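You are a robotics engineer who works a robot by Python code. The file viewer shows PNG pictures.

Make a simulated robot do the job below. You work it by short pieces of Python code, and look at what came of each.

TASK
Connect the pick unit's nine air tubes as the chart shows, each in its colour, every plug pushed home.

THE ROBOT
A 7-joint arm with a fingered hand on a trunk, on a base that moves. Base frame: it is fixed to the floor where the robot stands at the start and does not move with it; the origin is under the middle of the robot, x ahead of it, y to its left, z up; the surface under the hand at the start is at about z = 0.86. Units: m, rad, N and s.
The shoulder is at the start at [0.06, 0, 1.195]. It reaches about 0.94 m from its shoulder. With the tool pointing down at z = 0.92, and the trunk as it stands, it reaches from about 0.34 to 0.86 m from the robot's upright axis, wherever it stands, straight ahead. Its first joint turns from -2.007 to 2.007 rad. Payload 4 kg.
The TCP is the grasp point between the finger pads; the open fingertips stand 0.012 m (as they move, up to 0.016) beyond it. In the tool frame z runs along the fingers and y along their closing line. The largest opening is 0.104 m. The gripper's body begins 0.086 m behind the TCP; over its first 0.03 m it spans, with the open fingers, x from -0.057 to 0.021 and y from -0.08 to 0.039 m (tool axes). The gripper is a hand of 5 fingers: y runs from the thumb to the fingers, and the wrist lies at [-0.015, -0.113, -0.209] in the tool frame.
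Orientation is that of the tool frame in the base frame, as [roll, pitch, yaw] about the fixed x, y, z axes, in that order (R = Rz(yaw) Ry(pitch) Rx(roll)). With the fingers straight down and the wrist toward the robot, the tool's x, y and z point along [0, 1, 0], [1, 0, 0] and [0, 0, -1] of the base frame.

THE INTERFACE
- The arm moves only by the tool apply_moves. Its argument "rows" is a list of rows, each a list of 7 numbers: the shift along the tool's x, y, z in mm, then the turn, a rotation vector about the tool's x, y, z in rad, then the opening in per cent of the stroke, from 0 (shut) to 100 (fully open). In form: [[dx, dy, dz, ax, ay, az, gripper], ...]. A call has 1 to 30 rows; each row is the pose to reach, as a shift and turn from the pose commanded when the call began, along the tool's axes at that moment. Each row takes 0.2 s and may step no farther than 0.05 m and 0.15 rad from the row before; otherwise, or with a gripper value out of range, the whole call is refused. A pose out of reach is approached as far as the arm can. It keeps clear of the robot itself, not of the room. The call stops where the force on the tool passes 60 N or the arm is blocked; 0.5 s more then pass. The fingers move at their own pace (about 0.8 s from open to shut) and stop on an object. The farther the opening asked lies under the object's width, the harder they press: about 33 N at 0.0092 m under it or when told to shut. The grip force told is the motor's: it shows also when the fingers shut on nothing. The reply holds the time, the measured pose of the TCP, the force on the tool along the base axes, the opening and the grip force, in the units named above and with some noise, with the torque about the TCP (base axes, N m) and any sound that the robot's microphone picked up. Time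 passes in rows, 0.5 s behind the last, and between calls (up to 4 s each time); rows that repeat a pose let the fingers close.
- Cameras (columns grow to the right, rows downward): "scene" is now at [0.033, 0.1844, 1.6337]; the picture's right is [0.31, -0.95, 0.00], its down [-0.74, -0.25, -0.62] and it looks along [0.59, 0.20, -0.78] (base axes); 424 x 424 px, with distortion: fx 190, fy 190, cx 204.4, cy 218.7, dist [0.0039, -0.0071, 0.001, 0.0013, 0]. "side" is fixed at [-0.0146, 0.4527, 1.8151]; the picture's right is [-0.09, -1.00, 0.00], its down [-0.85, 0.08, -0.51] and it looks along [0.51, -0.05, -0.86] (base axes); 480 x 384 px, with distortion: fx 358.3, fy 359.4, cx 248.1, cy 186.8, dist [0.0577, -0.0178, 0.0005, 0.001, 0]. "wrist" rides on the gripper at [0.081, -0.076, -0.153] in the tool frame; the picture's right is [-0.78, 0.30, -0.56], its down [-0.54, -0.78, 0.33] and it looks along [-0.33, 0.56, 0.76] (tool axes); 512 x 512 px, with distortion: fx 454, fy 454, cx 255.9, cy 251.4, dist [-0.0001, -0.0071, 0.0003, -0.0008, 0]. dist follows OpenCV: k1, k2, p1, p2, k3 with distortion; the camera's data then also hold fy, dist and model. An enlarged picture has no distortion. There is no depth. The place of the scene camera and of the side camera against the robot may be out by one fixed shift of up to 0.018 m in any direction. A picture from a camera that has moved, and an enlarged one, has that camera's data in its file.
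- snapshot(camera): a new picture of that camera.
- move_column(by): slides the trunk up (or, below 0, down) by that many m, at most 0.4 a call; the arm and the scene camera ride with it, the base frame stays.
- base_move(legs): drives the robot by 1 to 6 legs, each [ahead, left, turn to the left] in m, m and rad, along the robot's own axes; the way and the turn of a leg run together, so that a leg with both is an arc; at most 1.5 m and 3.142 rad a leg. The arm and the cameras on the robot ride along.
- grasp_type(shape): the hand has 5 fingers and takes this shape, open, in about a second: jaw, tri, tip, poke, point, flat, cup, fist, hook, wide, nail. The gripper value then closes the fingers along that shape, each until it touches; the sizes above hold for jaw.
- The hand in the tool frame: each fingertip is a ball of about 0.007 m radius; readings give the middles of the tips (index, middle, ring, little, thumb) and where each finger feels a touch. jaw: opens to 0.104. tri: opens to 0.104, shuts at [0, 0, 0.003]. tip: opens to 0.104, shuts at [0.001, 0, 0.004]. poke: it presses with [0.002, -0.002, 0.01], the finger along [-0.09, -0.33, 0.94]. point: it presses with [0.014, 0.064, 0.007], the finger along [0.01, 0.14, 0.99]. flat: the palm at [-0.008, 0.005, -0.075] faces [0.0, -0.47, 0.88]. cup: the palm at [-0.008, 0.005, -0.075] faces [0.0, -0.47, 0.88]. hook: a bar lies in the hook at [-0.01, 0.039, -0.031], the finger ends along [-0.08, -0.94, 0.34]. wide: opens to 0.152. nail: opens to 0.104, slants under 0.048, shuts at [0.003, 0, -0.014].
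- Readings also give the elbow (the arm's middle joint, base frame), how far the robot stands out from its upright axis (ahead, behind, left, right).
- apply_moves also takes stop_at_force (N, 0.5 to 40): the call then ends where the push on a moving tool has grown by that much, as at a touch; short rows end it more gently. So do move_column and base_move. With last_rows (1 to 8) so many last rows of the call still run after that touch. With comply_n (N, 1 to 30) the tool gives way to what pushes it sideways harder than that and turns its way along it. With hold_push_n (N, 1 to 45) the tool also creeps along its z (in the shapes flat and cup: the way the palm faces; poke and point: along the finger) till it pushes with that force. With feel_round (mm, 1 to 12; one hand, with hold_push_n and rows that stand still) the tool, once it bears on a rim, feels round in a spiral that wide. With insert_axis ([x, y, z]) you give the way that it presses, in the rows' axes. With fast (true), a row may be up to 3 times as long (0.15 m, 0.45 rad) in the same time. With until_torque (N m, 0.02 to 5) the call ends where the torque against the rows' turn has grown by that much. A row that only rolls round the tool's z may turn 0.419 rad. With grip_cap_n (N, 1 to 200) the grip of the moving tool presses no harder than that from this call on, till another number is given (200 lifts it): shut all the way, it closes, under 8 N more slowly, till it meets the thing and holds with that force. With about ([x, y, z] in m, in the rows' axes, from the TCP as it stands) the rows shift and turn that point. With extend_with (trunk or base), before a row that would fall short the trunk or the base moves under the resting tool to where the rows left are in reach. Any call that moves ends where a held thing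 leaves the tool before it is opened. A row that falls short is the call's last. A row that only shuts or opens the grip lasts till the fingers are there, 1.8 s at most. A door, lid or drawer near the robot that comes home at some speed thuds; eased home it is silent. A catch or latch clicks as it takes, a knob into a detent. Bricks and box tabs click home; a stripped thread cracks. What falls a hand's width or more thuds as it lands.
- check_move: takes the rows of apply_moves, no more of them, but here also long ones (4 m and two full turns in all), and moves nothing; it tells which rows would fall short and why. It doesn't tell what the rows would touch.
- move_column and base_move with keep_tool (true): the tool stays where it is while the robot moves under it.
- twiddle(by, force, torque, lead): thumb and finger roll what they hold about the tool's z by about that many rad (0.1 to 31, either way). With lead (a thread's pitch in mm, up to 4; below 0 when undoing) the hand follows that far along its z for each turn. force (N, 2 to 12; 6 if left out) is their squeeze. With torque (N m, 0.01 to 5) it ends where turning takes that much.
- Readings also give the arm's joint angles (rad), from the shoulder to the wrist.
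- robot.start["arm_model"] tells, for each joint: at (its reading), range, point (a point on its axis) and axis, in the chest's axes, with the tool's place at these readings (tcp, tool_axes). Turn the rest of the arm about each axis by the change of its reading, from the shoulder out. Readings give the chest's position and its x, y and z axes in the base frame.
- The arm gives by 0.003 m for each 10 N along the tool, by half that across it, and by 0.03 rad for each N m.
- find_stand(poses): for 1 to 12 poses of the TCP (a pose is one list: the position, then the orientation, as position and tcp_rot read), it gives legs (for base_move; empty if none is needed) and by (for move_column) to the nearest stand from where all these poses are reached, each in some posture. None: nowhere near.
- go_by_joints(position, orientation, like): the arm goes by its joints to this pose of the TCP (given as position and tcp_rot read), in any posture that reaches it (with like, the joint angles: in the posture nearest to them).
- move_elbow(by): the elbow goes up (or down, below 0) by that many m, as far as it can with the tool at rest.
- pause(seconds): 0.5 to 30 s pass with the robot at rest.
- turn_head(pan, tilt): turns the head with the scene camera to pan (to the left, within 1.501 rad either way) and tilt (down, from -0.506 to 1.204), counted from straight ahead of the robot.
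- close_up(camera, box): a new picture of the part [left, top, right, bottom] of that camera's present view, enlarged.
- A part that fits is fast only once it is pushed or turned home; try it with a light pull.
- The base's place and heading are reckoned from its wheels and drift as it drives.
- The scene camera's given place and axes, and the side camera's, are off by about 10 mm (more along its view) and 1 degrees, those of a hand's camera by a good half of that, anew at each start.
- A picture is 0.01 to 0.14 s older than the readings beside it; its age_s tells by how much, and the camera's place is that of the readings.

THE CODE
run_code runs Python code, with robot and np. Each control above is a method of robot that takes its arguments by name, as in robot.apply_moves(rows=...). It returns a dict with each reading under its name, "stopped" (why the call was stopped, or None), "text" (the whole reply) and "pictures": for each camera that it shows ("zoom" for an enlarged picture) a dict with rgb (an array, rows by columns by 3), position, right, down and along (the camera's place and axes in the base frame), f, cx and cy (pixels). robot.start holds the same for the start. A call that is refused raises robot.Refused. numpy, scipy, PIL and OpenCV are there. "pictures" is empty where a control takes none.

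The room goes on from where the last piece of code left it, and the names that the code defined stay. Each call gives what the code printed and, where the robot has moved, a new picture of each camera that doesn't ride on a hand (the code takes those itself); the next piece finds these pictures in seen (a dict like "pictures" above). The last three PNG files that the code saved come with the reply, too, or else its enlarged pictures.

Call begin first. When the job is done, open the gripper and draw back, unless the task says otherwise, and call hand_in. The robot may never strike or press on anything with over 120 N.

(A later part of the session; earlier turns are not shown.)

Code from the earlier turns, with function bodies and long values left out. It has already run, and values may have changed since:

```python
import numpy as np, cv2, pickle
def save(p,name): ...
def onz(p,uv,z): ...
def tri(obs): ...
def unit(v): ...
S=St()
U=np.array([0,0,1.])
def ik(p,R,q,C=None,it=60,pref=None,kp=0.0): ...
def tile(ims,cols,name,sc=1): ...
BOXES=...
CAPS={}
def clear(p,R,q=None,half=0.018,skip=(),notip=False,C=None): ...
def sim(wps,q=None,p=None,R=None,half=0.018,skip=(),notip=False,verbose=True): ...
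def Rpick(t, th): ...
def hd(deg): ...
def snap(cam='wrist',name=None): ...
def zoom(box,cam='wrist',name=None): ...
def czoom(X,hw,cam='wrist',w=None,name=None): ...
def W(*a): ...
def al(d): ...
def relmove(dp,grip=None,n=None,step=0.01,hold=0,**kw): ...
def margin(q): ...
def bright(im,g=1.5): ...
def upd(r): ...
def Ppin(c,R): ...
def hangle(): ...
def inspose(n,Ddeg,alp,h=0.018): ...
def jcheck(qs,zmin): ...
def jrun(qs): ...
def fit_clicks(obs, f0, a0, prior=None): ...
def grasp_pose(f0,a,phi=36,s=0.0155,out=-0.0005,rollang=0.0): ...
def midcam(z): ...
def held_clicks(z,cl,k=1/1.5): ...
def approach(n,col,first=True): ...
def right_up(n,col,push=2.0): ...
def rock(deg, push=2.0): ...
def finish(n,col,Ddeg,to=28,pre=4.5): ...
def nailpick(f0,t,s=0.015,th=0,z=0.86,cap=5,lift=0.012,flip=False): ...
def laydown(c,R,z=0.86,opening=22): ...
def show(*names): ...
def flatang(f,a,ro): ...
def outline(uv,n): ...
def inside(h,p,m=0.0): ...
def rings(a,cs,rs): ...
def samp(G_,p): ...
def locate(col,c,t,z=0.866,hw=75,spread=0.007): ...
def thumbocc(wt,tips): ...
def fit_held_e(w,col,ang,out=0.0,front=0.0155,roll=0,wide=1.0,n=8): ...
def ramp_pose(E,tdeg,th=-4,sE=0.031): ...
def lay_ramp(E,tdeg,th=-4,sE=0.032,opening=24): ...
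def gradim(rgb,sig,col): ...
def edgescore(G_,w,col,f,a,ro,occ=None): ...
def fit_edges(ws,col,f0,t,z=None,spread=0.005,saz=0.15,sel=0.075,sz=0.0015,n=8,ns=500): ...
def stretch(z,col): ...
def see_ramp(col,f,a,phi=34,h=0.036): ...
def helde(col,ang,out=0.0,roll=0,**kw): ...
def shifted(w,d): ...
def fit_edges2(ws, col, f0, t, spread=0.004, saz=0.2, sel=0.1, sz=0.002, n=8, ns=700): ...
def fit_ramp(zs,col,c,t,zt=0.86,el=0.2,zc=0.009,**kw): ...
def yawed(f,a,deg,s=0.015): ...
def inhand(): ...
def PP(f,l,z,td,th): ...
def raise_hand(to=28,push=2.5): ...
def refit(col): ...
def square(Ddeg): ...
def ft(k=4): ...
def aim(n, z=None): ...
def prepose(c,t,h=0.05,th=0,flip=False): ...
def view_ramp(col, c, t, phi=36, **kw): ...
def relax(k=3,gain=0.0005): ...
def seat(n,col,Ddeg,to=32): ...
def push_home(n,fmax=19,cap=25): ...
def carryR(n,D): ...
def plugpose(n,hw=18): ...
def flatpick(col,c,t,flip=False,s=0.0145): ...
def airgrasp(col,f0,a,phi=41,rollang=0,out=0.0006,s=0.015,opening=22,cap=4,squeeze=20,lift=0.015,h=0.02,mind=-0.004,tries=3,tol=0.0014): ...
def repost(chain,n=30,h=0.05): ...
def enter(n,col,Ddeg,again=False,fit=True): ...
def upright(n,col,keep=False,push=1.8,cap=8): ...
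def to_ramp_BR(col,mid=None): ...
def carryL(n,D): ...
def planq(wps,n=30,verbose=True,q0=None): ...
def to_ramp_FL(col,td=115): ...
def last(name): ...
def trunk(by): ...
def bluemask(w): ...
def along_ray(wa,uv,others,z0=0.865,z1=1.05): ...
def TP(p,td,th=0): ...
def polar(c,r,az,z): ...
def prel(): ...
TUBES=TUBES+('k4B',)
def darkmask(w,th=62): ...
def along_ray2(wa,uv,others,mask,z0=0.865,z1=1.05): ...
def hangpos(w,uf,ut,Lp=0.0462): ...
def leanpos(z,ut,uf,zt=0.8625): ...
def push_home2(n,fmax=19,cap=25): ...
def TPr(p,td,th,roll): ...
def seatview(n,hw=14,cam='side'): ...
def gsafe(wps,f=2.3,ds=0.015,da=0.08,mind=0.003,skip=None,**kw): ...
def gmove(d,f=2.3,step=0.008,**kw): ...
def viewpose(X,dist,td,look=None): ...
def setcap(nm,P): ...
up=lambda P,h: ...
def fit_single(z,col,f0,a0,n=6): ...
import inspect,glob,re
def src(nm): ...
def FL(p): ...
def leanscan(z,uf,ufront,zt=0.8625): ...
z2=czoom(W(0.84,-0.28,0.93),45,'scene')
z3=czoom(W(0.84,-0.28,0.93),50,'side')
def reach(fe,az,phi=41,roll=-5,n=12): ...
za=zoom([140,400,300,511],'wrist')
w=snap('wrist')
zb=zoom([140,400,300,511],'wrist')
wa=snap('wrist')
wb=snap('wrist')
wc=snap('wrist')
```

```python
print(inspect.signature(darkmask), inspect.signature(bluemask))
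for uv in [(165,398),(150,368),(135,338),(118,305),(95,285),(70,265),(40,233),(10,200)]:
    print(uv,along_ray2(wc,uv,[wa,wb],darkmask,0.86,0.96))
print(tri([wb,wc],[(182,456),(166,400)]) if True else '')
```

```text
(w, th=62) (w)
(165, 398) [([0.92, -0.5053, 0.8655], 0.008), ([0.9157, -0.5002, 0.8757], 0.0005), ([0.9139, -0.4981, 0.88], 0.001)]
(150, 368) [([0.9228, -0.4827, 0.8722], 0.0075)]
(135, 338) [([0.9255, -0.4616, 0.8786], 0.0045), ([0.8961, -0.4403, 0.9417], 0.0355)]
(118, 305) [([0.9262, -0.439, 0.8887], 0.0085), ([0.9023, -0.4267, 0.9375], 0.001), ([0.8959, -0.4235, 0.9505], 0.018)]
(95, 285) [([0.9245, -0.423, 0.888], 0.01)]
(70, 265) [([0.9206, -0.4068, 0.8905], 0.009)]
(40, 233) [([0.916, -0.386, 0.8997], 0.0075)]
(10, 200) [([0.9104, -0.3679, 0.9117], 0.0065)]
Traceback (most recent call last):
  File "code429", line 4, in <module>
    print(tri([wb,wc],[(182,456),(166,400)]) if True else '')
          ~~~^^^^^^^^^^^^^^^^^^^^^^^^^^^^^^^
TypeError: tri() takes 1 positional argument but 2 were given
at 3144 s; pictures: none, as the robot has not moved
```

```python
for nm in ['nailpick','ramp_pose','Rpick','locate','Ppin','helde','inhand','tri','campinch']: src(nm)
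c0=W(0.9285,-0.5225,0.866)
for td_ in (-65,-75):
  for th_ in (0,5,10):
    R_=Rpick(hd(td_),al(th_)); p_=Ppin(c0,R_); q_,e_=ik(p_,R_,S.q); print(td_,th_,round(e_,4),np.round(q_,2),round(margin(q_),2),[(round(d,4),a_,b_) for d,a_,b_ in clear(p_,R_,q_,0.018,TUBES,False)[:4]])
for td_ in (-80,-90):
    p_,R_=ramp_pose(W(0.895,-0.509,0.873),td_,-4,0.032); q_,e_=ik(p_,R_,S.q); print(td_,round(e_,4),np.round(q_,2),round(margin(q_),2),[(round(d,4),a_,b_) for d,a_,b_ in clear(p_,R_,q_,0.018,TUBES,False)[:4]])
```

```text
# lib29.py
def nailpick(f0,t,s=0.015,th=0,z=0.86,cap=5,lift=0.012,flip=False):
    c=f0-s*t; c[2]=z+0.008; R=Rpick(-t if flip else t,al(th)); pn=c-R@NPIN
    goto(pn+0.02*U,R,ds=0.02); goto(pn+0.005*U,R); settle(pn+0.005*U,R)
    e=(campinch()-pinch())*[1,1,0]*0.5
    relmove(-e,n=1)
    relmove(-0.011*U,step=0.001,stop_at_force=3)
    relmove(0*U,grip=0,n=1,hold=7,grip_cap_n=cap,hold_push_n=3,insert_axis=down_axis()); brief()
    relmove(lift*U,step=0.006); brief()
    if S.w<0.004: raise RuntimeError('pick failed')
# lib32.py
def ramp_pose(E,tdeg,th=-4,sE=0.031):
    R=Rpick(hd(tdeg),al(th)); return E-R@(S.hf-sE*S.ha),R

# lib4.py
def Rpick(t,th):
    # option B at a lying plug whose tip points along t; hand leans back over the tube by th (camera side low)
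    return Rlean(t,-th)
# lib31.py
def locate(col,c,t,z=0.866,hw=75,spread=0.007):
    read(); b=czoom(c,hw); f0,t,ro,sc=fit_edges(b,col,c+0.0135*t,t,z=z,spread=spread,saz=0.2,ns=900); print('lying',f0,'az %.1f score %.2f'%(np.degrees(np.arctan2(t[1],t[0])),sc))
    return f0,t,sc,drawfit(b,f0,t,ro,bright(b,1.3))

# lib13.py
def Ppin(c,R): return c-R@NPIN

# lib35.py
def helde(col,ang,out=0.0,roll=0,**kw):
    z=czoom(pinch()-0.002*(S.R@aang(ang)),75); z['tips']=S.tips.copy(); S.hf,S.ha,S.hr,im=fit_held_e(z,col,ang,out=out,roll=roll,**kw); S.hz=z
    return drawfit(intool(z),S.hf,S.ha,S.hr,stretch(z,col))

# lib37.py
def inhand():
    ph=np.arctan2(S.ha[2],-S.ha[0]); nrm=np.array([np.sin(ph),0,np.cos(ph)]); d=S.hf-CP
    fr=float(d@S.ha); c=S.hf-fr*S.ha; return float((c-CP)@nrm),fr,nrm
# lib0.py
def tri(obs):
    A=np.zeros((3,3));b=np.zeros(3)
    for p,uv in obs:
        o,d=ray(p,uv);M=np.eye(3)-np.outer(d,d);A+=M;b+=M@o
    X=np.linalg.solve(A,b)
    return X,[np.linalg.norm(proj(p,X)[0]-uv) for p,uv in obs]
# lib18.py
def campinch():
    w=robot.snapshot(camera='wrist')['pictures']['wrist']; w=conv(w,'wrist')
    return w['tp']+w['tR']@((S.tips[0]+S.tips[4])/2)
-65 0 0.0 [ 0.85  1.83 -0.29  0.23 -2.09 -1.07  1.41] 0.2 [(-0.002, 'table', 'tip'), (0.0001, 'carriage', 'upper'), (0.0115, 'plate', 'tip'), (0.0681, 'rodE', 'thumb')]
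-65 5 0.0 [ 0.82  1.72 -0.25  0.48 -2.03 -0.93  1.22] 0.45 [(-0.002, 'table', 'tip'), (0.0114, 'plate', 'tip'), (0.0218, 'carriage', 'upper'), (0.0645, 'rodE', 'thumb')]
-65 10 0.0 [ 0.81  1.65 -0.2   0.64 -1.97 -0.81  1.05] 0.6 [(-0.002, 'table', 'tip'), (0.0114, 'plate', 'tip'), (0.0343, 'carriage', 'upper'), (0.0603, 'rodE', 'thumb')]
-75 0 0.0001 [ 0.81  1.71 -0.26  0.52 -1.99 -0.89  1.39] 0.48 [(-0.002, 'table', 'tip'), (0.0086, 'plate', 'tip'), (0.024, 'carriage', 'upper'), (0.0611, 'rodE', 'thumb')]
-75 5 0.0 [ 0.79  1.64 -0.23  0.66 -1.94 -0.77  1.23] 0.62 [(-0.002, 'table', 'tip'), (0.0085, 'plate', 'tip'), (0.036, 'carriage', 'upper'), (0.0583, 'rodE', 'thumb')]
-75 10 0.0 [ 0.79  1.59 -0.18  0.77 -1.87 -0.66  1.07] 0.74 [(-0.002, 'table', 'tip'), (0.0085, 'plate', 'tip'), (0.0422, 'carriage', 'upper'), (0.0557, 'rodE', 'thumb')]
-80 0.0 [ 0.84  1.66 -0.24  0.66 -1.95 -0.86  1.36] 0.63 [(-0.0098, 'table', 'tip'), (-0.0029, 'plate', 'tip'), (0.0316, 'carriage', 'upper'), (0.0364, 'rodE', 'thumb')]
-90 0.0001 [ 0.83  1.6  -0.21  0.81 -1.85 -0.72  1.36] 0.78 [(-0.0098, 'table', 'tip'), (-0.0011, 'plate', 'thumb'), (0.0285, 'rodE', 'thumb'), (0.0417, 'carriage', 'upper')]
at 3144 s; pictures: none, as the robot has not moved
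```

```python
upd(robot.grasp_type(shape='nail')); relmove(0*U,grip=24,n=1,hold=2)
c0=(onz(wc,(188,420),0.867)); t0=unit((onz(wc,(212,441),0.866)-onz(wc,(166,401),0.866))); print(c0,np.degrees(np.arctan2(t0[1],t0[0])))
gsafe([prepose(c0,t0,h=0.05,th=5)],mind=0.0)
f0,t0,sc,im=locate('black',c0,t0); w=snap('wrist'); tile([bright(w),im],2,'a.png')
```

```text
[ 0.9204 -0.5262  0.867 ] -84.82273284226106
lying [ 0.9229 -0.5384  0.866 ] az -82.6 score 0.66
at 3153 s; pictures: scene, side, a.png
```

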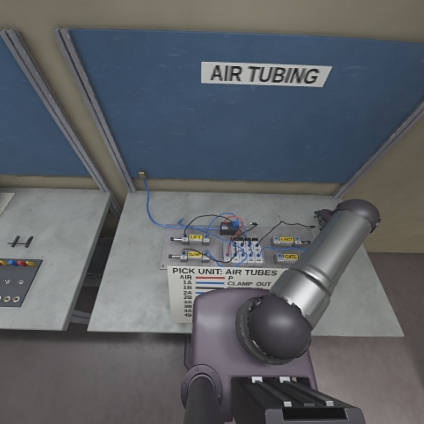

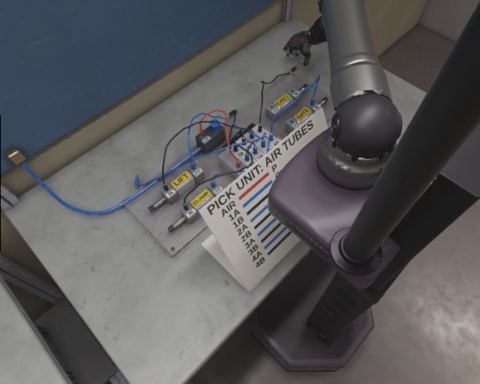

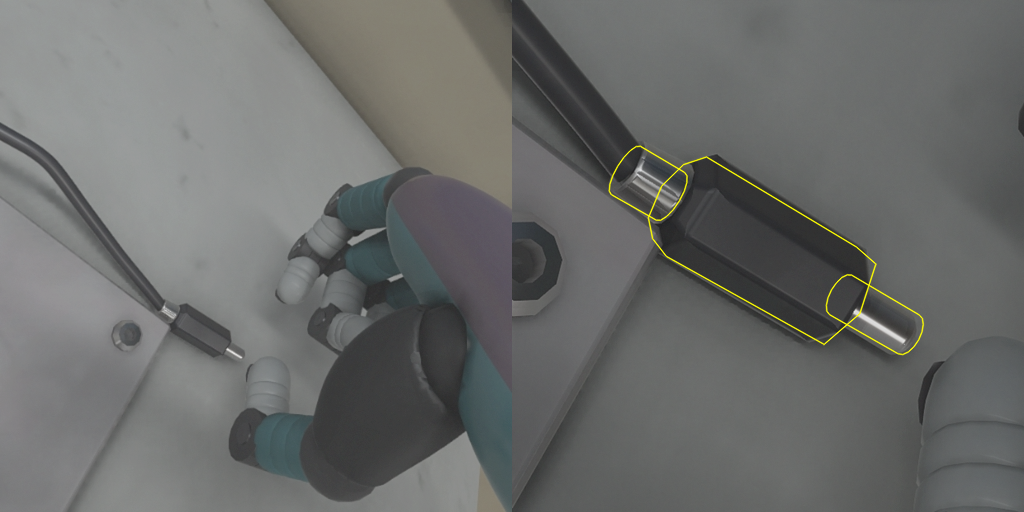

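```python
nailpick(f0,t0,s=0.015,th=4,cap=5,lift=0.014)
im=helde('black',4); print(inhand()[:2]); save(im,'a.png')
```

```text
STOPPED stopped in row 9: touch
t 3160.5 p [ 0.9232 -0.5264  0.8518] F [ 0.7 -0.1  2.4] w 0.0093 gf 4.9 tips [3.8, 10.4, -15.1, 2.1, -13.0, -15.5] i[5, 9, -13] t[1, -7, -14]
t 3161.5 p [ 0.9224 -0.5259  0.8654] F [-0.7 -0.5  0.3] w 0.0088 gf 4.7 tips [3.1, 10.6, -14.0, 2.1, -13.0, -15.5] i[3, 5, -15] t[2, -6, -15]
held: angle 3.3 yaw 2.6 out 0.7 y 0.8 front 13.3 roll -17 score 0.71 tip [-22.2  -0.1 -12.1]
(0.0007133491811199132, 0.013345651026887364)
at 3162 s; pictures: scene, side, a.png
```

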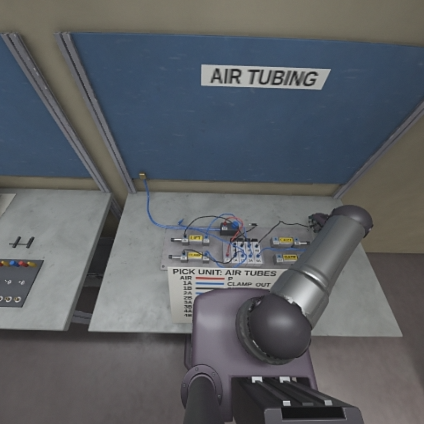

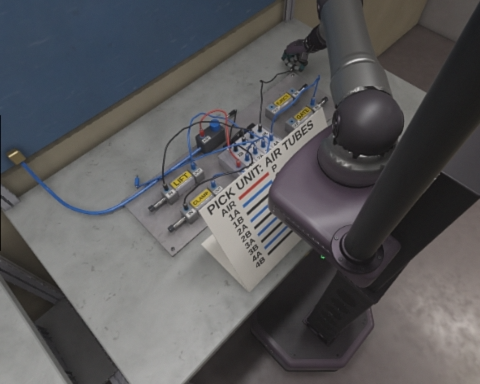

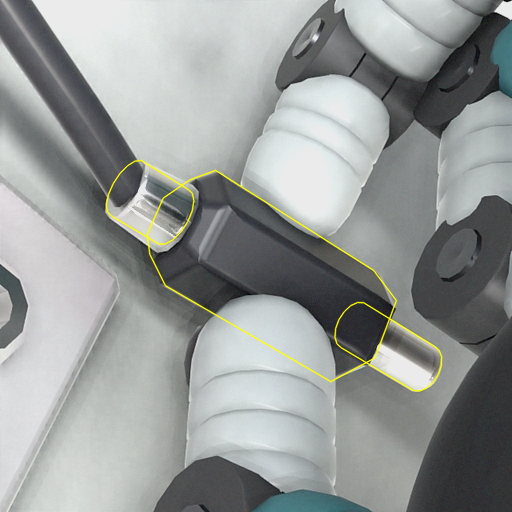

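```python
f_,a_=lay_ramp(W(0.902,-0.5108,0.8725),-84,th=-1)
f1,a1,fl,ims=see_ramp('black',f_,a_,phi=41); tile(ims,2,'a.png')
```

```text
STOPPED stopped in row 12: touch
t 3169.1 p [ 0.9057 -0.5311  0.8553] F [ 0.1 -0.6  2.2] w 0.0086 gf 5.3 tips [3.9, 10.0, -15.1, 2.1, -13.0, -15.5] i[3, 4, -14] t[3, -8, -15]
ferrule at [ 0.9013 -0.5101  0.8704]
ramp f [ 0.9009 -0.5386  0.8663] az -92.1 el -11.3 mid z 0.8694 flat -2 score 0.74 shift [0.4 0.4]
at 3175 s; pictures: scene, side, a.png
```

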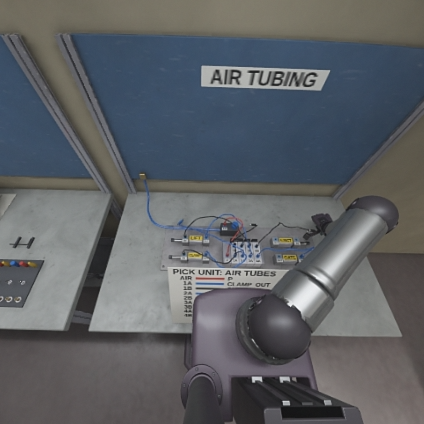

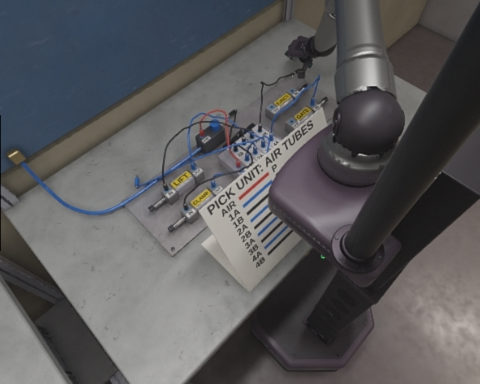

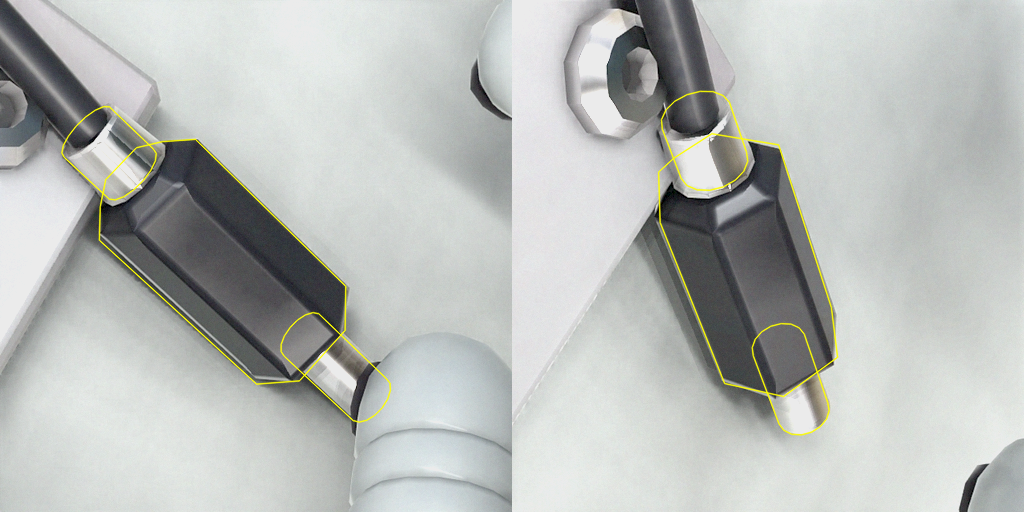

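```python
ok,ims=airgrasp('black',f1,a1,phi=41,rollang=-5); print(ok,inhand()[:2]); tile(ims,2,'a.png')
```

```text
left over 0.8 mm
t 3182.4 p [ 0.9005 -0.5344  0.8593] F [-0.1 -0.2 -0. ] w 0.0072 gf 4.1 tips [4.3, 9.8, -13.3, 3.9, -13.2, -14.7] i[3, 5, -12] t[1, -8, -15]
held: angle 39.4 yaw -0.9 out 0.1 y 0.5 front 15.2 roll -1 score 0.59 tip [-18.   -1.9   3.1]
t 3183.5 p [ 0.9007 -0.5343  0.8596] F [-0.  -0.4  0.2] w 0.0054 gf 19.9 tips [3.4, 9.5, -13.0, 3.9, -13.2, -14.7] i[2, 5, -9] t[1, -8, -10]
t 3184.5 p [ 0.9008 -0.535   0.8744] F [-0.2 -0.7 -1. ] w 0.0051 gf 19.9 tips [3.4, 9.5, -13.0, 3.9, -13.2, -14.7] i[1, 4, -9] t[1, -8, -10]
held: angle 39.4 yaw -0.7 out 0.6 y 0.1 front 14.9 roll -3 score 0.70 tip [-17.4  -2.2   3.2]
True (0.000579732254363786, 0.014928600092898987)
at 3185 s; pictures: scene, side, a.png
```

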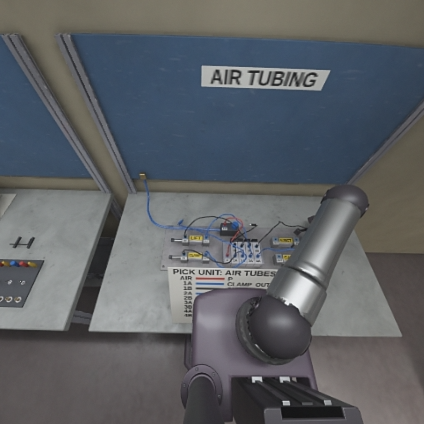

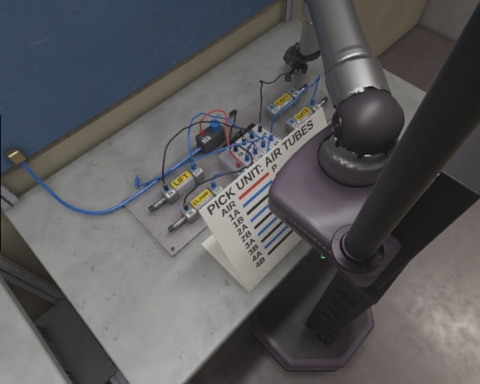

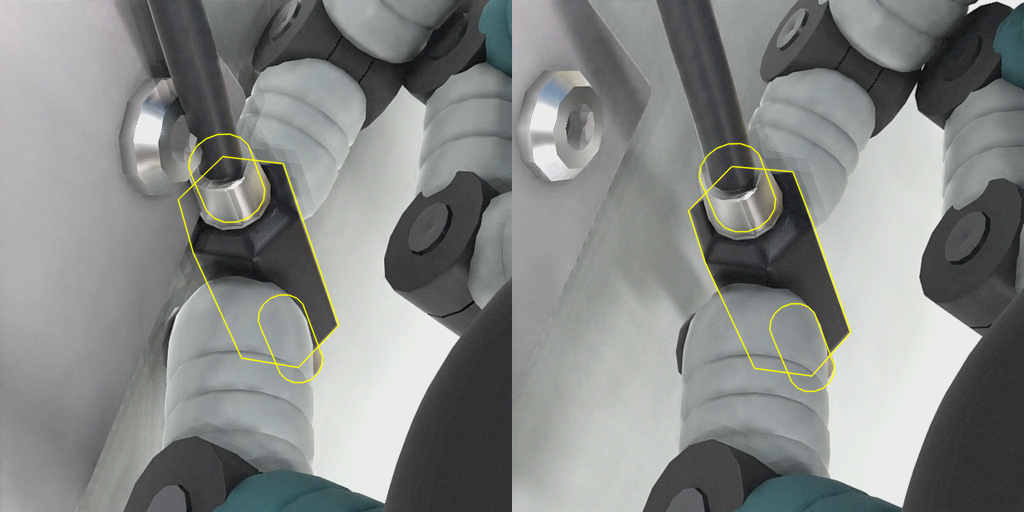

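```python
print(TUBES); 
for k,v in CAPS.items():
    if '4' in k or 'GATE' in k: print(k,np.round(np.array(v[0]),3),np.round(np.array(v[1]),3),v[2:])
for D_ in (-35,-42,-49,-56):
    for al_ in (42,46,50):
        p_,R_=inspose('GATE_OUT',D_,al_,0.0); q_,e_=ik(p_,R_,S.q)
        print(D_,al_,round(e_,4),round(margin(q_),2),[(round(d,4),a,b) for d,a,b in clear(p_,R_,q_,0.012,('plugGATE_OUT','GATE_OUT'),False)[:5]])
z2=czoom(W(0.76,-0.33,0.98),50,'scene'); z3=czoom(W(0.76,-0.33,0.98),60,'side'); tile([bright(z2),bright(z3)],2,'a.png')
```

```text
('red', 'blue1', 'black1', 'blue2', 'b2A', 'k2B', 'k3B', 'b4A', 'k4B')
Traceback (most recent call last):
  File "code435", line 3, in <module>
    if '4' in k or 'GATE' in k: print(k,np.round(np.array(v[0]),3),np.round(np.array(v[1]),3),v[2:])
                                                 ~~~~~~~~^^^^^^
ValueError: setting an array element with a sequence. The requested array has an inhomogeneous shape after 1 dimensions. The detected shape was (3,) + inhomogeneous part.
at 3185 s; pictures: none, as the robot has not moved
```

```python
for k,v in CAPS.items():
    print(k,[np.round(s[0],3).tolist() for s in v]+[np.round(v[-1][1],3).tolist()] if ('4' in k or 'GATE' in k or k in ('k2B','b2A')) else '')
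CAPS.pop('k4B',None)
for D_ in (-35,-42,-49,-56):
    for al_ in (42,46,50):
        p_,R_=inspose('GATE_OUT',D_,al_,0.0); q_,e_=ik(p_,R_,S.q)
        print(D_,al_,round(e_,4),round(margin(q_),2),[(round(d,4),a,b) for d,a,b in clear(p_,R_,q_,0.012,('plugGATE_OUT','GATE_OUT'),False)[:5]])
z2=czoom(W(0.76,-0.33,0.98),50,'scene'); z3=czoom(W(0.76,-0.33,0.98),60,'side'); tile([bright(z2),bright(z3)],2,'a.png')
```

```text
hose 
red 
blue1 
black1 
blue2 
b2A [[0.732, -0.12, 0.95], [0.74, -0.1, 0.98], [0.91, 0.2, 0.88]]
k2B [[0.782, -0.12, 0.95], [0.78, -0.09, 1.01]]
k3B 
b4A [[0.732, -0.192, 0.95], [0.725, -0.2, 1.02], [0.697, -0.266, 1.087], [0.692, -0.32, 1.087], [0.715, -0.376, 1.055], [0.733, -0.398, 1.01], [0.733, -0.397, 0.95]]
k4B [[0.782, -0.192, 0.95], [0.8, -0.226, 1.01], [0.84, -0.279, 1.03], [0.861, -0.3, 1.026], [0.861, -0.338, 0.98], [0.837, -0.403, 0.933], [0.81, -0.47, 0.9]]
-35 42 0.0 0.55 [(0.0056, 'b4A', 'flange'), (0.0105, 'EJECT_OUT', 'knuckle'), (0.0132, 'EJECT', 'knuckle'), (0.0191, 'GATE', 'tip'), (0.023, 'carriage', 'upper')]
-35 46 0.0 0.48 [(0.0067, 'EJECT_OUT', 'knuckle'), (0.0095, 'EJECT', 'knuckle'), (0.0103, 'b4A', 'flange'), (0.019, 'carriage', 'upper'), (0.0192, 'GATE', 'tip')]
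-35 50 0.0 0.41 [(0.0029, 'EJECT_OUT', 'knuckle'), (0.0058, 'EJECT', 'knuckle'), (0.0144, 'carriage', 'upper'), (0.0153, 'b4A', 'flange'), (0.0193, 'GATE', 'tip')]
-42 42 0.0 0.49 [(-0.0068, 'b4A', 'flange'), (0.0112, 'EJECT_OUT', 'knuckle'), (0.0141, 'EJECT', 'knuckle'), (0.0191, 'GATE', 'tip'), (0.0209, 'plugGATE_IN', 'flange')]
-42 46 0.0 0.52 [(-0.0024, 'b4A', 'flange'), (0.0077, 'EJECT_OUT', 'knuckle'), (0.0105, 'EJECT', 'knuckle'), (0.0182, 'plugGATE_IN', 'flange'), (0.0184, 'carriage', 'upper')]
-42 50 0.0 0.49 [(0.0025, 'b4A', 'flange'), (0.0043, 'EJECT_OUT', 'knuckle'), (0.007, 'EJECT', 'knuckle'), (0.0141, 'carriage', 'upper'), (0.0164, 'plugGATE_IN', 'flange')]
-49 42 0.0001 0.42 [(-0.0192, 'b4A', 'flange'), (0.014, 'EJECT_OUT', 'knuckle'), (0.0155, 'EJECT', 'knuckle'), (0.0159, 'plugGATE_IN', 'flange'), (0.0191, 'GATE', 'tip')]
-49 46 0.0 0.45 [(-0.0151, 'b4A', 'flange'), (0.0112, 'EJECT_OUT', 'knuckle'), (0.0117, 'plugGATE_IN', 'flange'), (0.0121, 'EJECT', 'knuckle'), (0.0172, 'carriage', 'upper')]
-49 50 0.0 0.49 [(-0.0099, 'b4A', 'flange'), (0.0085, 'plugGATE_IN', 'flange'), (0.0086, 'EJECT_OUT', 'knuckle'), (0.0089, 'EJECT', 'knuckle'), (0.0132, 'carriage', 'upper')]
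-56 42 0.0 0.35 [(-0.0311, 'b4A', 'flange'), (0.0136, 'plugGATE_IN', 'flange'), (0.0176, 'EJECT', 'knuckle'), (0.018, 'GATE', 'knuckle'), (0.0184, 'EJECT_OUT', 'knuckle')]
-56 46 0.0 0.38 [(-0.0272, 'b4A', 'flange'), (0.008, 'plugGATE_IN', 'flange'), (0.0145, 'EJECT', 'knuckle'), (0.0154, 'carriage', 'upper'), (0.0163, 'EJECT_OUT', 'knuckle')]
-56 50 0.0001 0.41 [(-0.021, 'b4A', 'flange'), (0.0033, 'plugGATE_IN', 'flange'), (0.0116, 'carriage', 'upper'), (0.0117, 'EJECT', 'knuckle'), (0.0145, 'EJECT_OUT', 'knuckle')]
at 3185 s; pictures: a.png
```

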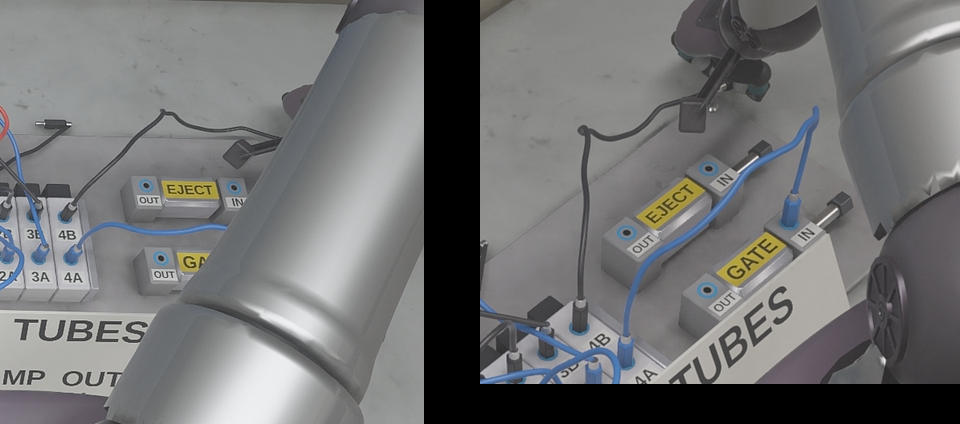

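```python
def GP(f,az,el,phi=None,s=0.015):
    phi=hangle() if phi is None else phi
    a=hd(az)*np.cos(al(el))+U*np.sin(al(el)); p,R,_=grasp_pose(W(*f),a,phi=phi,s=s,out=0.0006); return p,R
n='GATE_OUT'; D=-48
wp=[GP((0.895,-0.52,0.96),-92,-11),GP((0.86,-0.46,1.10),-85,-15),GP((0.82,-0.39,1.16),-70,-35),GP((0.80,-0.33,1.10),-55,-70),GP((0.775,-0.30,1.0),-48,-85),inspose(n,D,46,0.035)]
q_=S.q.copy(); p_,R_=S.p,S.R
for w_ in wp:
    r_,e_,q_=sim([w_],q=q_,p=p_,R=R_,verbose=False); p_,R_=w_; print(round(e_,4),np.round(q_,2),round(margin(q_),2),r_)
```

```text
0.0 [ 0.65  1.22 -0.16  1.43 -0.54 -0.35 -0.18] 1.22 [(0.026, 'plate', 'tip'), (0.0318, 'table', 'tip'), (0.0336, 'rodE', 'thumb'), (0.0538, 'b4A', 'flange')]
0.0001 [ 0.92  0.77  0.18  1.78 -0.98 -0.19 -0.03] 0.88 [(0.0702, 'b4A', 'cam'), (0.0768, 'rodE', 'thumb'), (0.0829, 'carriage', 'upper'), (0.1, 'EJECT_IN', 'thumb')]
0.0001 [ 1.73  1.18  1.35  1.77 -0.93  0.69 -0.59] 0.22 [(0.0817, 'carriage', 'upper'), (0.1158, 'b4A', 'thumb'), (0.1658, 'plugGATE_IN', 'thumb'), (0.1695, 'chart', 'cam')]
0.0 [ 1.55  1.5   1.33  1.42 -0.62  1.26 -0.82] 0.4 [(0.0598, 'carriage', 'upper'), (0.0663, 'b4A', 'thumb'), (0.1508, 'plugGATE_IN', 'thumb'), (0.1851, 'plug4B', 'tip')]
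0.0 [ 1.43  1.72  1.2   1.21 -0.6   1.44 -0.92] 0.53 [(0.0359, 'carriage', 'upper'), (0.036, 'b4A', 'thumb'), (0.0763, 'plugGATE_IN', 'thumb'), (0.0817, 'EJECT', 'knuckle')]
0.0 [ 1.52  1.77  1.14  1.28 -0.65  1.39 -0.97] 0.44 [(-0.0008, 'b4A', 'flange'), (0.0286, 'carriage', 'upper'), (0.0426, 'EJECT_OUT', 'knuckle'), (0.0438, 'EJECT', 'knuckle')]
at 3185 s; pictures: none, as the robot has not moved
```

```python
gsafe(wp[:1],f=2.5); gsafe(wp[1:2],f=2.5); print(S.q)
z2=czoom(W(0.80,-0.33,1.03),55,'scene'); z3=czoom(W(0.80,-0.33,1.03),70,'side'); tile([bright(z2),bright(z3)],2,'a.png')
```

```text
[ 0.927  0.771  0.19   1.775 -1.    -0.183 -0.017]
at 3195 s; pictures: scene, side, a.png
```

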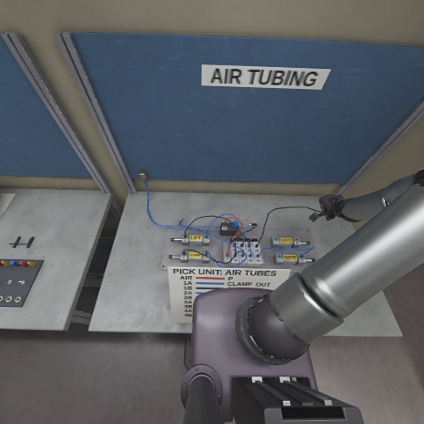

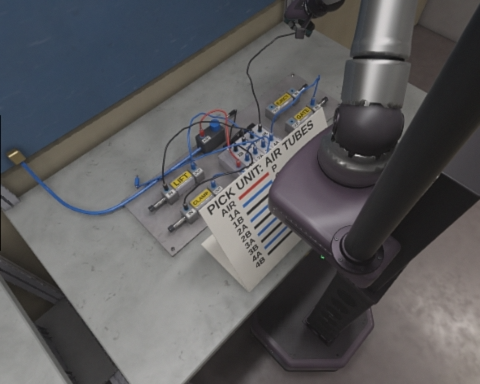

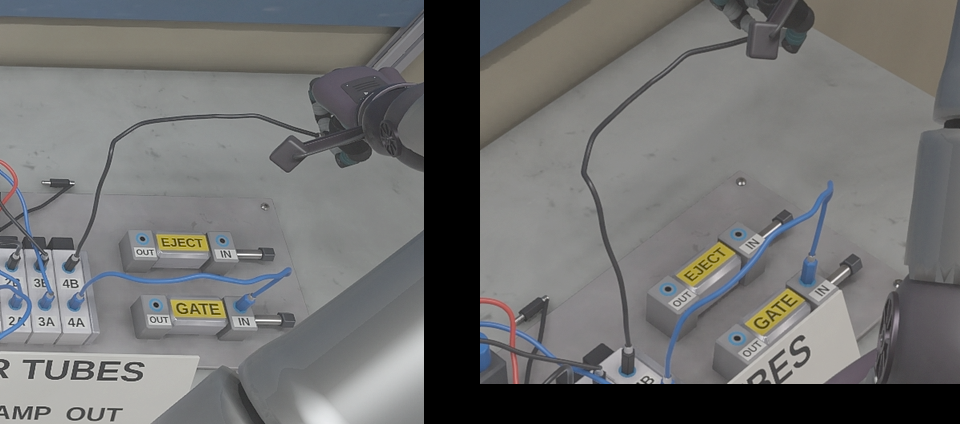

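```python
w1=GP((0.79,-0.44,1.18),-85,-20); w2=GP((0.72,-0.42,1.21),-90,-25)
print(sim([w1,w2],verbose=False))
gsafe([w1],f=2.5); gsafe([w2],f=2.5); print(S.q,S.f)
z2=czoom(W(0.76,-0.30,1.08),60,'scene'); z3=czoom(W(0.76,-0.3,1.08),80,'side'); tile([bright(z2),bright(z3)],2,'a.png')
```

```text
([(0.1028, 'carriage', 'upper'), (0.1179, 'b4A', 'cam'), (0.1665, 'chart', 'cam'), (0.1672, 'plugGATE_IN', 'thumb')], np.float64(0.023074111322125303), array([ 1.9548,  0.6228,  1.2201,  2.0752, -0.5908,  0.2833, -0.5835]))
Traceback (most recent call last):
  File "code439", line 3, in <module>
    gsafe([w1],f=2.5); gsafe([w2],f=2.5); print(S.q,S.f)
                       ~~~~~^^^^^^^^^^^^
  File "code376", line 2, in gsafe
    r=safe(wps,mind=mind,ds=ds,da=da,stop_at_force=f,skip=TUBES if skip is None else skip,**kw)
RuntimeError: unsafe: err 0.0231 [(0.1044, 'carriage', 'upper'), (0.1841, 'chart', 'cam'), (0.2198, 'plugGATE_IN', 'tip'), (0.2716, 'GATE_IN', 'tip')] q [ 1.9548  0.6151  1.2151  2.0788 -0.5671  0.2787 -0.6044]
at 3200 s; pictures: scene, side
```

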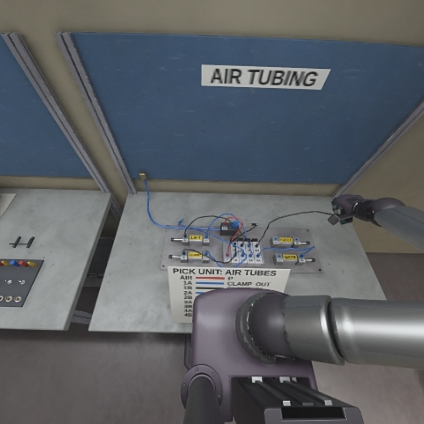

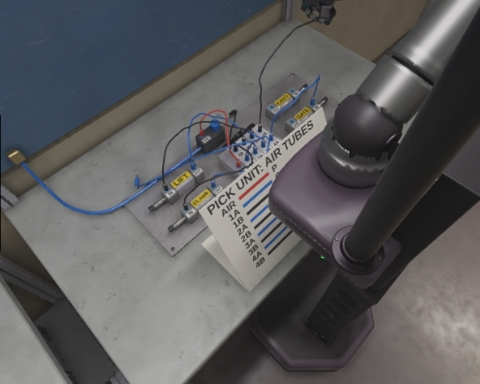

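```python
print(S.q,S.f)
for f_,az_,el_ in [((0.72,-0.42,1.16),-75,-45),((0.72,-0.42,1.16),-65,-55),((0.71,-0.41,1.16),-55,-60)]:
    print(sim([GP(f_,az_,el_)],verbose=False))
```

```text
[ 1.709  0.77   1.068  1.941 -1.122  0.251 -0.178] [-0.7539 -0.4021 -0.4   ]
([(0.0827, 'carriage', 'upper'), (0.1082, 'b4A', 'tip'), (0.1859, 'chart', 'cam'), (0.1953, 'plugGATE_IN', 'tip')], np.float64(0.008797698396953218), array([ 1.9548,  1.1289,  1.3125,  1.7879, -0.6023,  0.8045, -0.8451]))
([(0.0706, 'carriage', 'upper'), (0.1089, 'b4A', 'tip'), (0.1884, 'chart', 'cam'), (0.1969, 'plugGATE_IN', 'tip')], np.float64(5.1583961607102137e-05), array([ 1.8886,  1.3234,  1.4108,  1.5803, -0.6453,  1.1684, -0.8877]))
([(0.0686, 'carriage', 'upper'), (0.1023, 'b4A', 'tip'), (0.1883, 'chart', 'cam'), (0.1978, 'plugGATE_IN', 'tip')], np.float64(5.310358250705471e-05), array([ 1.8234,  1.3529,  1.4026,  1.4906, -0.6031,  1.359 , -0.9943]))
at 3200 s; pictures: none, as the robot has not moved
```

```python
gsafe([GP((0.72,-0.415,1.165),-62,-55)],f=2.5); print(S.q,S.f)
z2=czoom(W(0.76,-0.30,1.08),60,'scene'); z3=czoom(W(0.76,-0.3,1.08),90,'side'); tile([bright(z2),bright(z3)],2,'a.png')
```

```text
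[ 1.874  1.326  1.419  1.567 -0.639  1.206 -0.92 ] [ 1.2165  0.9275 -1.    ]
at 3204 s; pictures: scene, side, a.png
```

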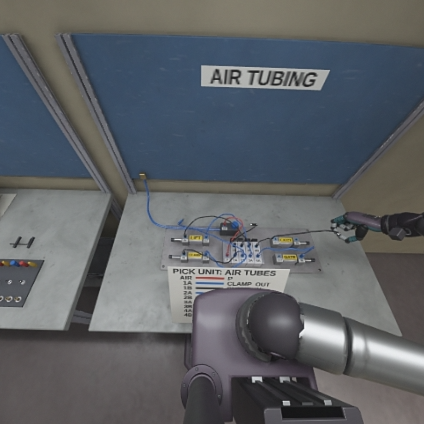

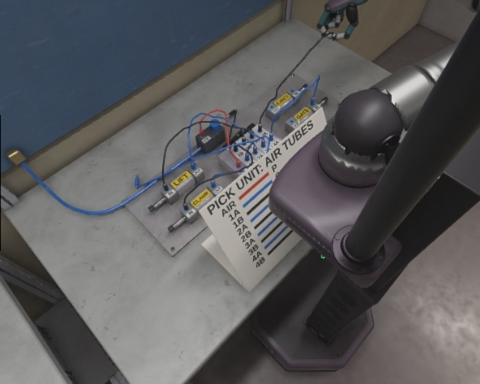

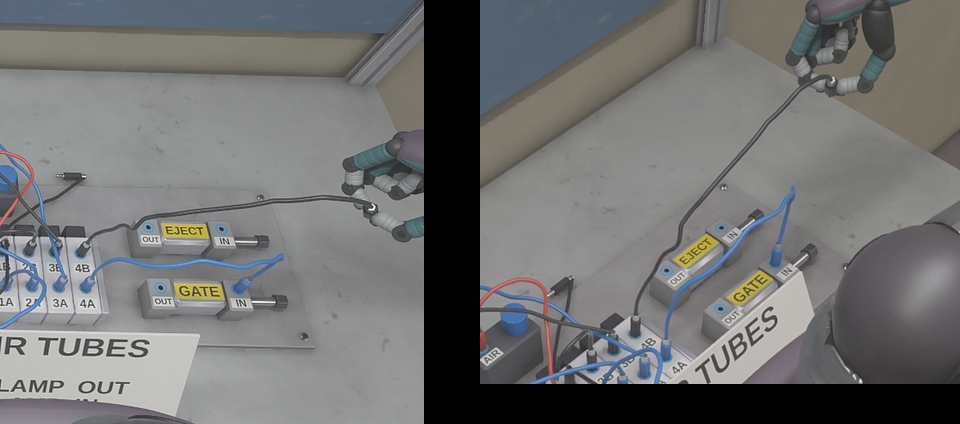

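```python
gsafe([GP((0.735,-0.34,1.15),-55,-65)],f=3.0); print(S.q,S.f)
z2=czoom(W(0.76,-0.28,1.08),60,'scene'); z3=czoom(W(0.76,-0.28,1.08),90,'side'); im=refit('black'); print(inhand()[:2]); tile([bright(z2),bright(z3),im],3,'a.png')
```

```text
[ 1.759  1.353  1.386  1.616 -0.578  1.26  -0.85 ] [ 0.6127  0.3932 -0.4   ]
held: angle 38.0 yaw -3.1 out 1.5 y 0.3 front 16.2 roll 1 score 0.67 tip [-18.3  -3.2   4.2]
(0.0014667389082323177, 0.016192920527718157)
at 3208 s; pictures: scene, side, a.png
```

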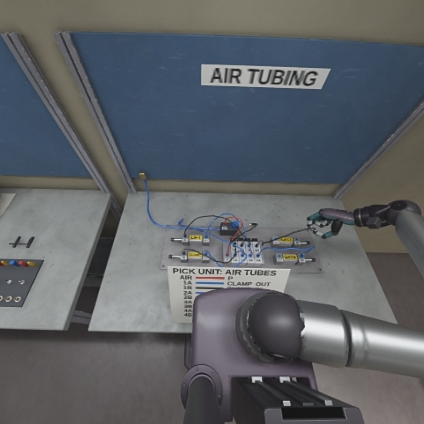

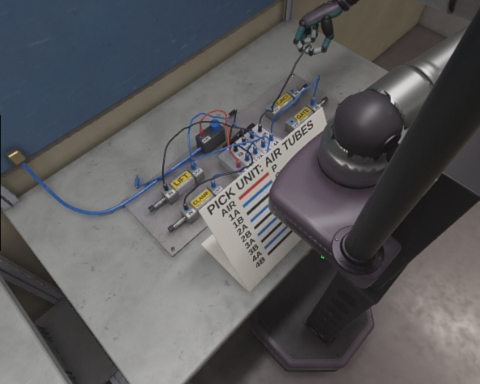

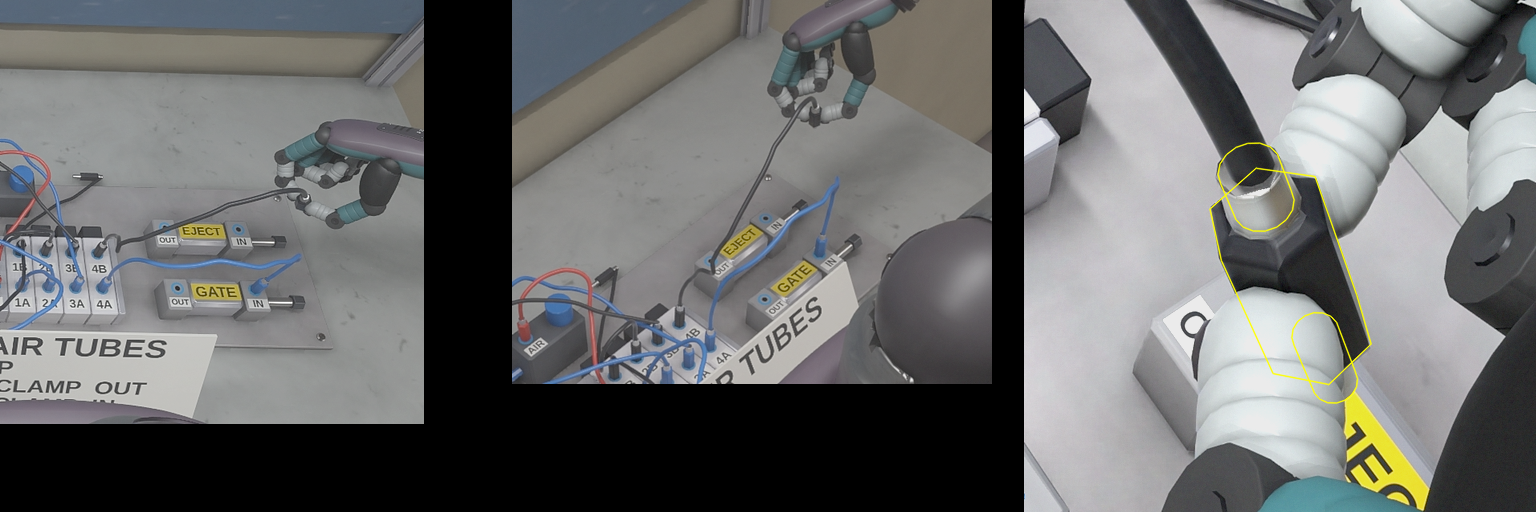

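```python
z2=czoom(W(0.76,-0.26,1.05),38,'scene'); z3=czoom(W(0.76,-0.26,1.05),66,'side'); w=snap('wrist'); tile([bright(z2),bright(z3),bright(w)],3,'a.png')
```

```text
at 3208 s; pictures: a.png
```

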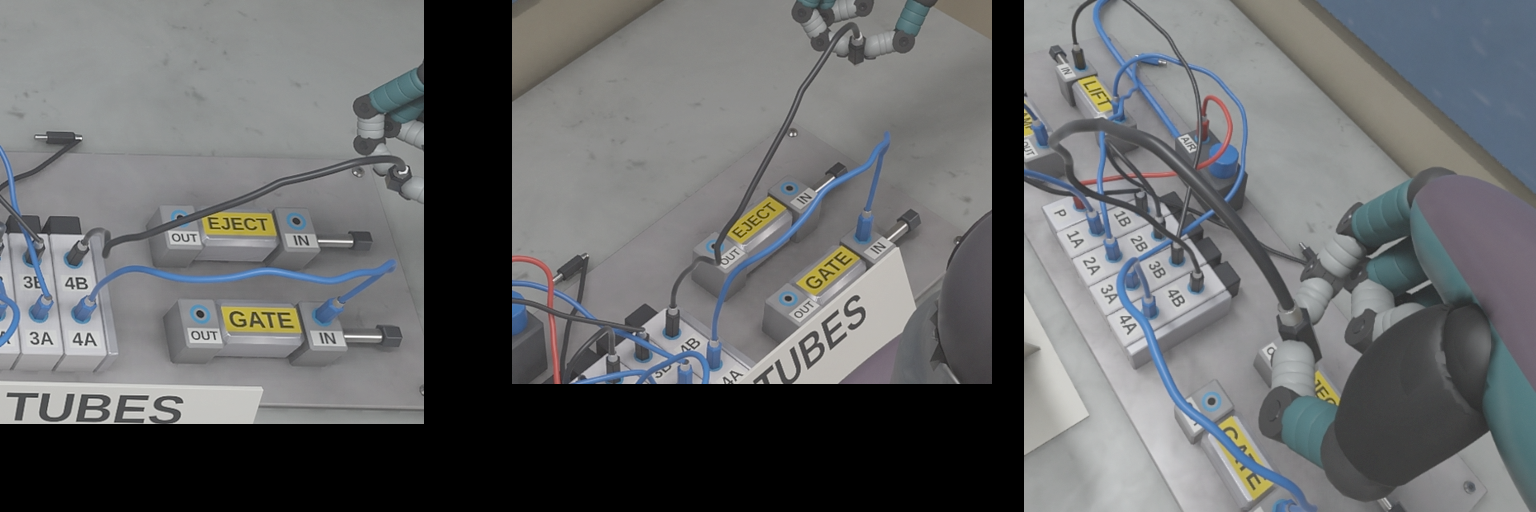

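```python
print(tri([(w,(33,140)),(z2,(108,252)),(z3,(206,262))]))
gsafe([GP((0.775,-0.31,1.08),-50,-78)],f=3.0); print(S.q,S.f)
z2=czoom(W(0.76,-0.24,1.05),42,'scene'); z3=czoom(W(0.76,-0.24,1.05),70,'side'); w=snap('wrist'); tile([bright(z2),bright(z3),bright(w)],3,'a.png')
```

```text
(array([ 0.7014, -0.1505,  1.1064]), [np.float64(13.076685500411179), np.float64(9.480153305349353), np.float64(9.673008132614978)])
[ 1.515  1.525  1.251  1.374 -0.522  1.384 -0.864] [-0.177   0.5556  0.1   ]
at 3212 s; pictures: scene, side, a.png
```

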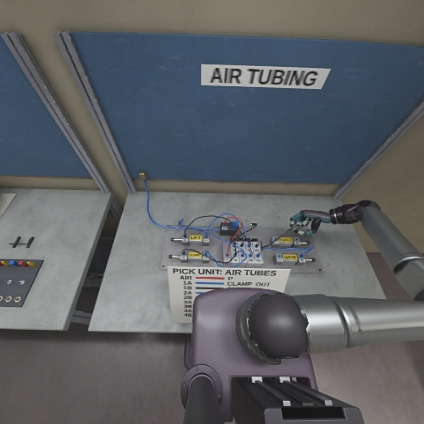

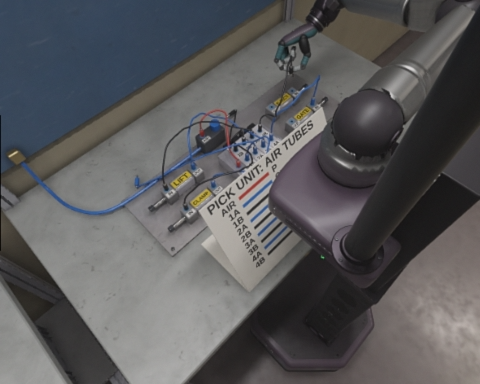

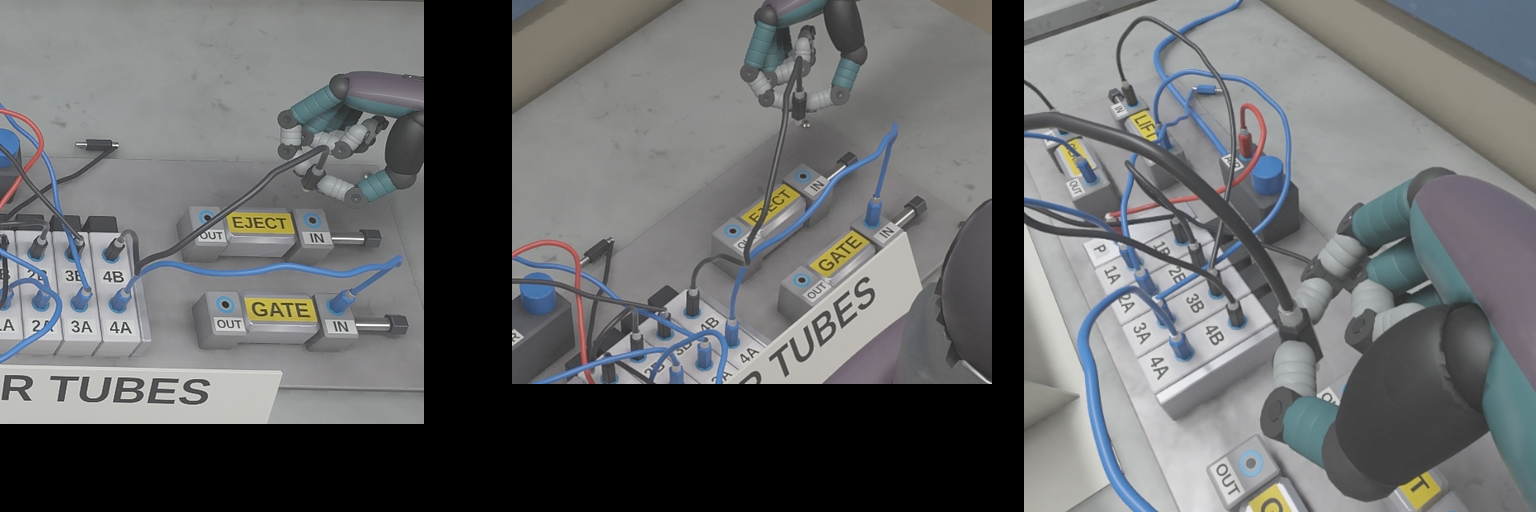

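```python
gsafe([GP((0.775,-0.30,1.0),-48,-85)],f=3.0); print(S.q,S.f)
im=refit('black'); print(inhand()[:2])
gsafe([inspose(n,D,47,0.035)],f=3.0,ds=0.01); print(S.q,S.f)
z3=czoom(W(0.75,-0.30,1.0),70,'side'); w=snap('wrist'); tile([im,bright(z3),bright(w)],3,'a.png')
```

```text
[ 1.412  1.672  1.147  1.203 -0.524  1.445 -0.944] [ 0.6967  0.1859 -0.1   ]
held: angle 38.0 yaw -4.2 out 1.5 y 0.4 front 16.8 roll -1 score 0.65 tip [-18.7  -3.7   4.6]
(0.0015283435921792426, 0.01673830103460424)
[ 1.491  1.703  1.084  1.285 -0.557  1.384 -0.993] [-1.1022 -0.4951 -0.1   ]
at 3218 s; pictures: scene, side, a.png
```

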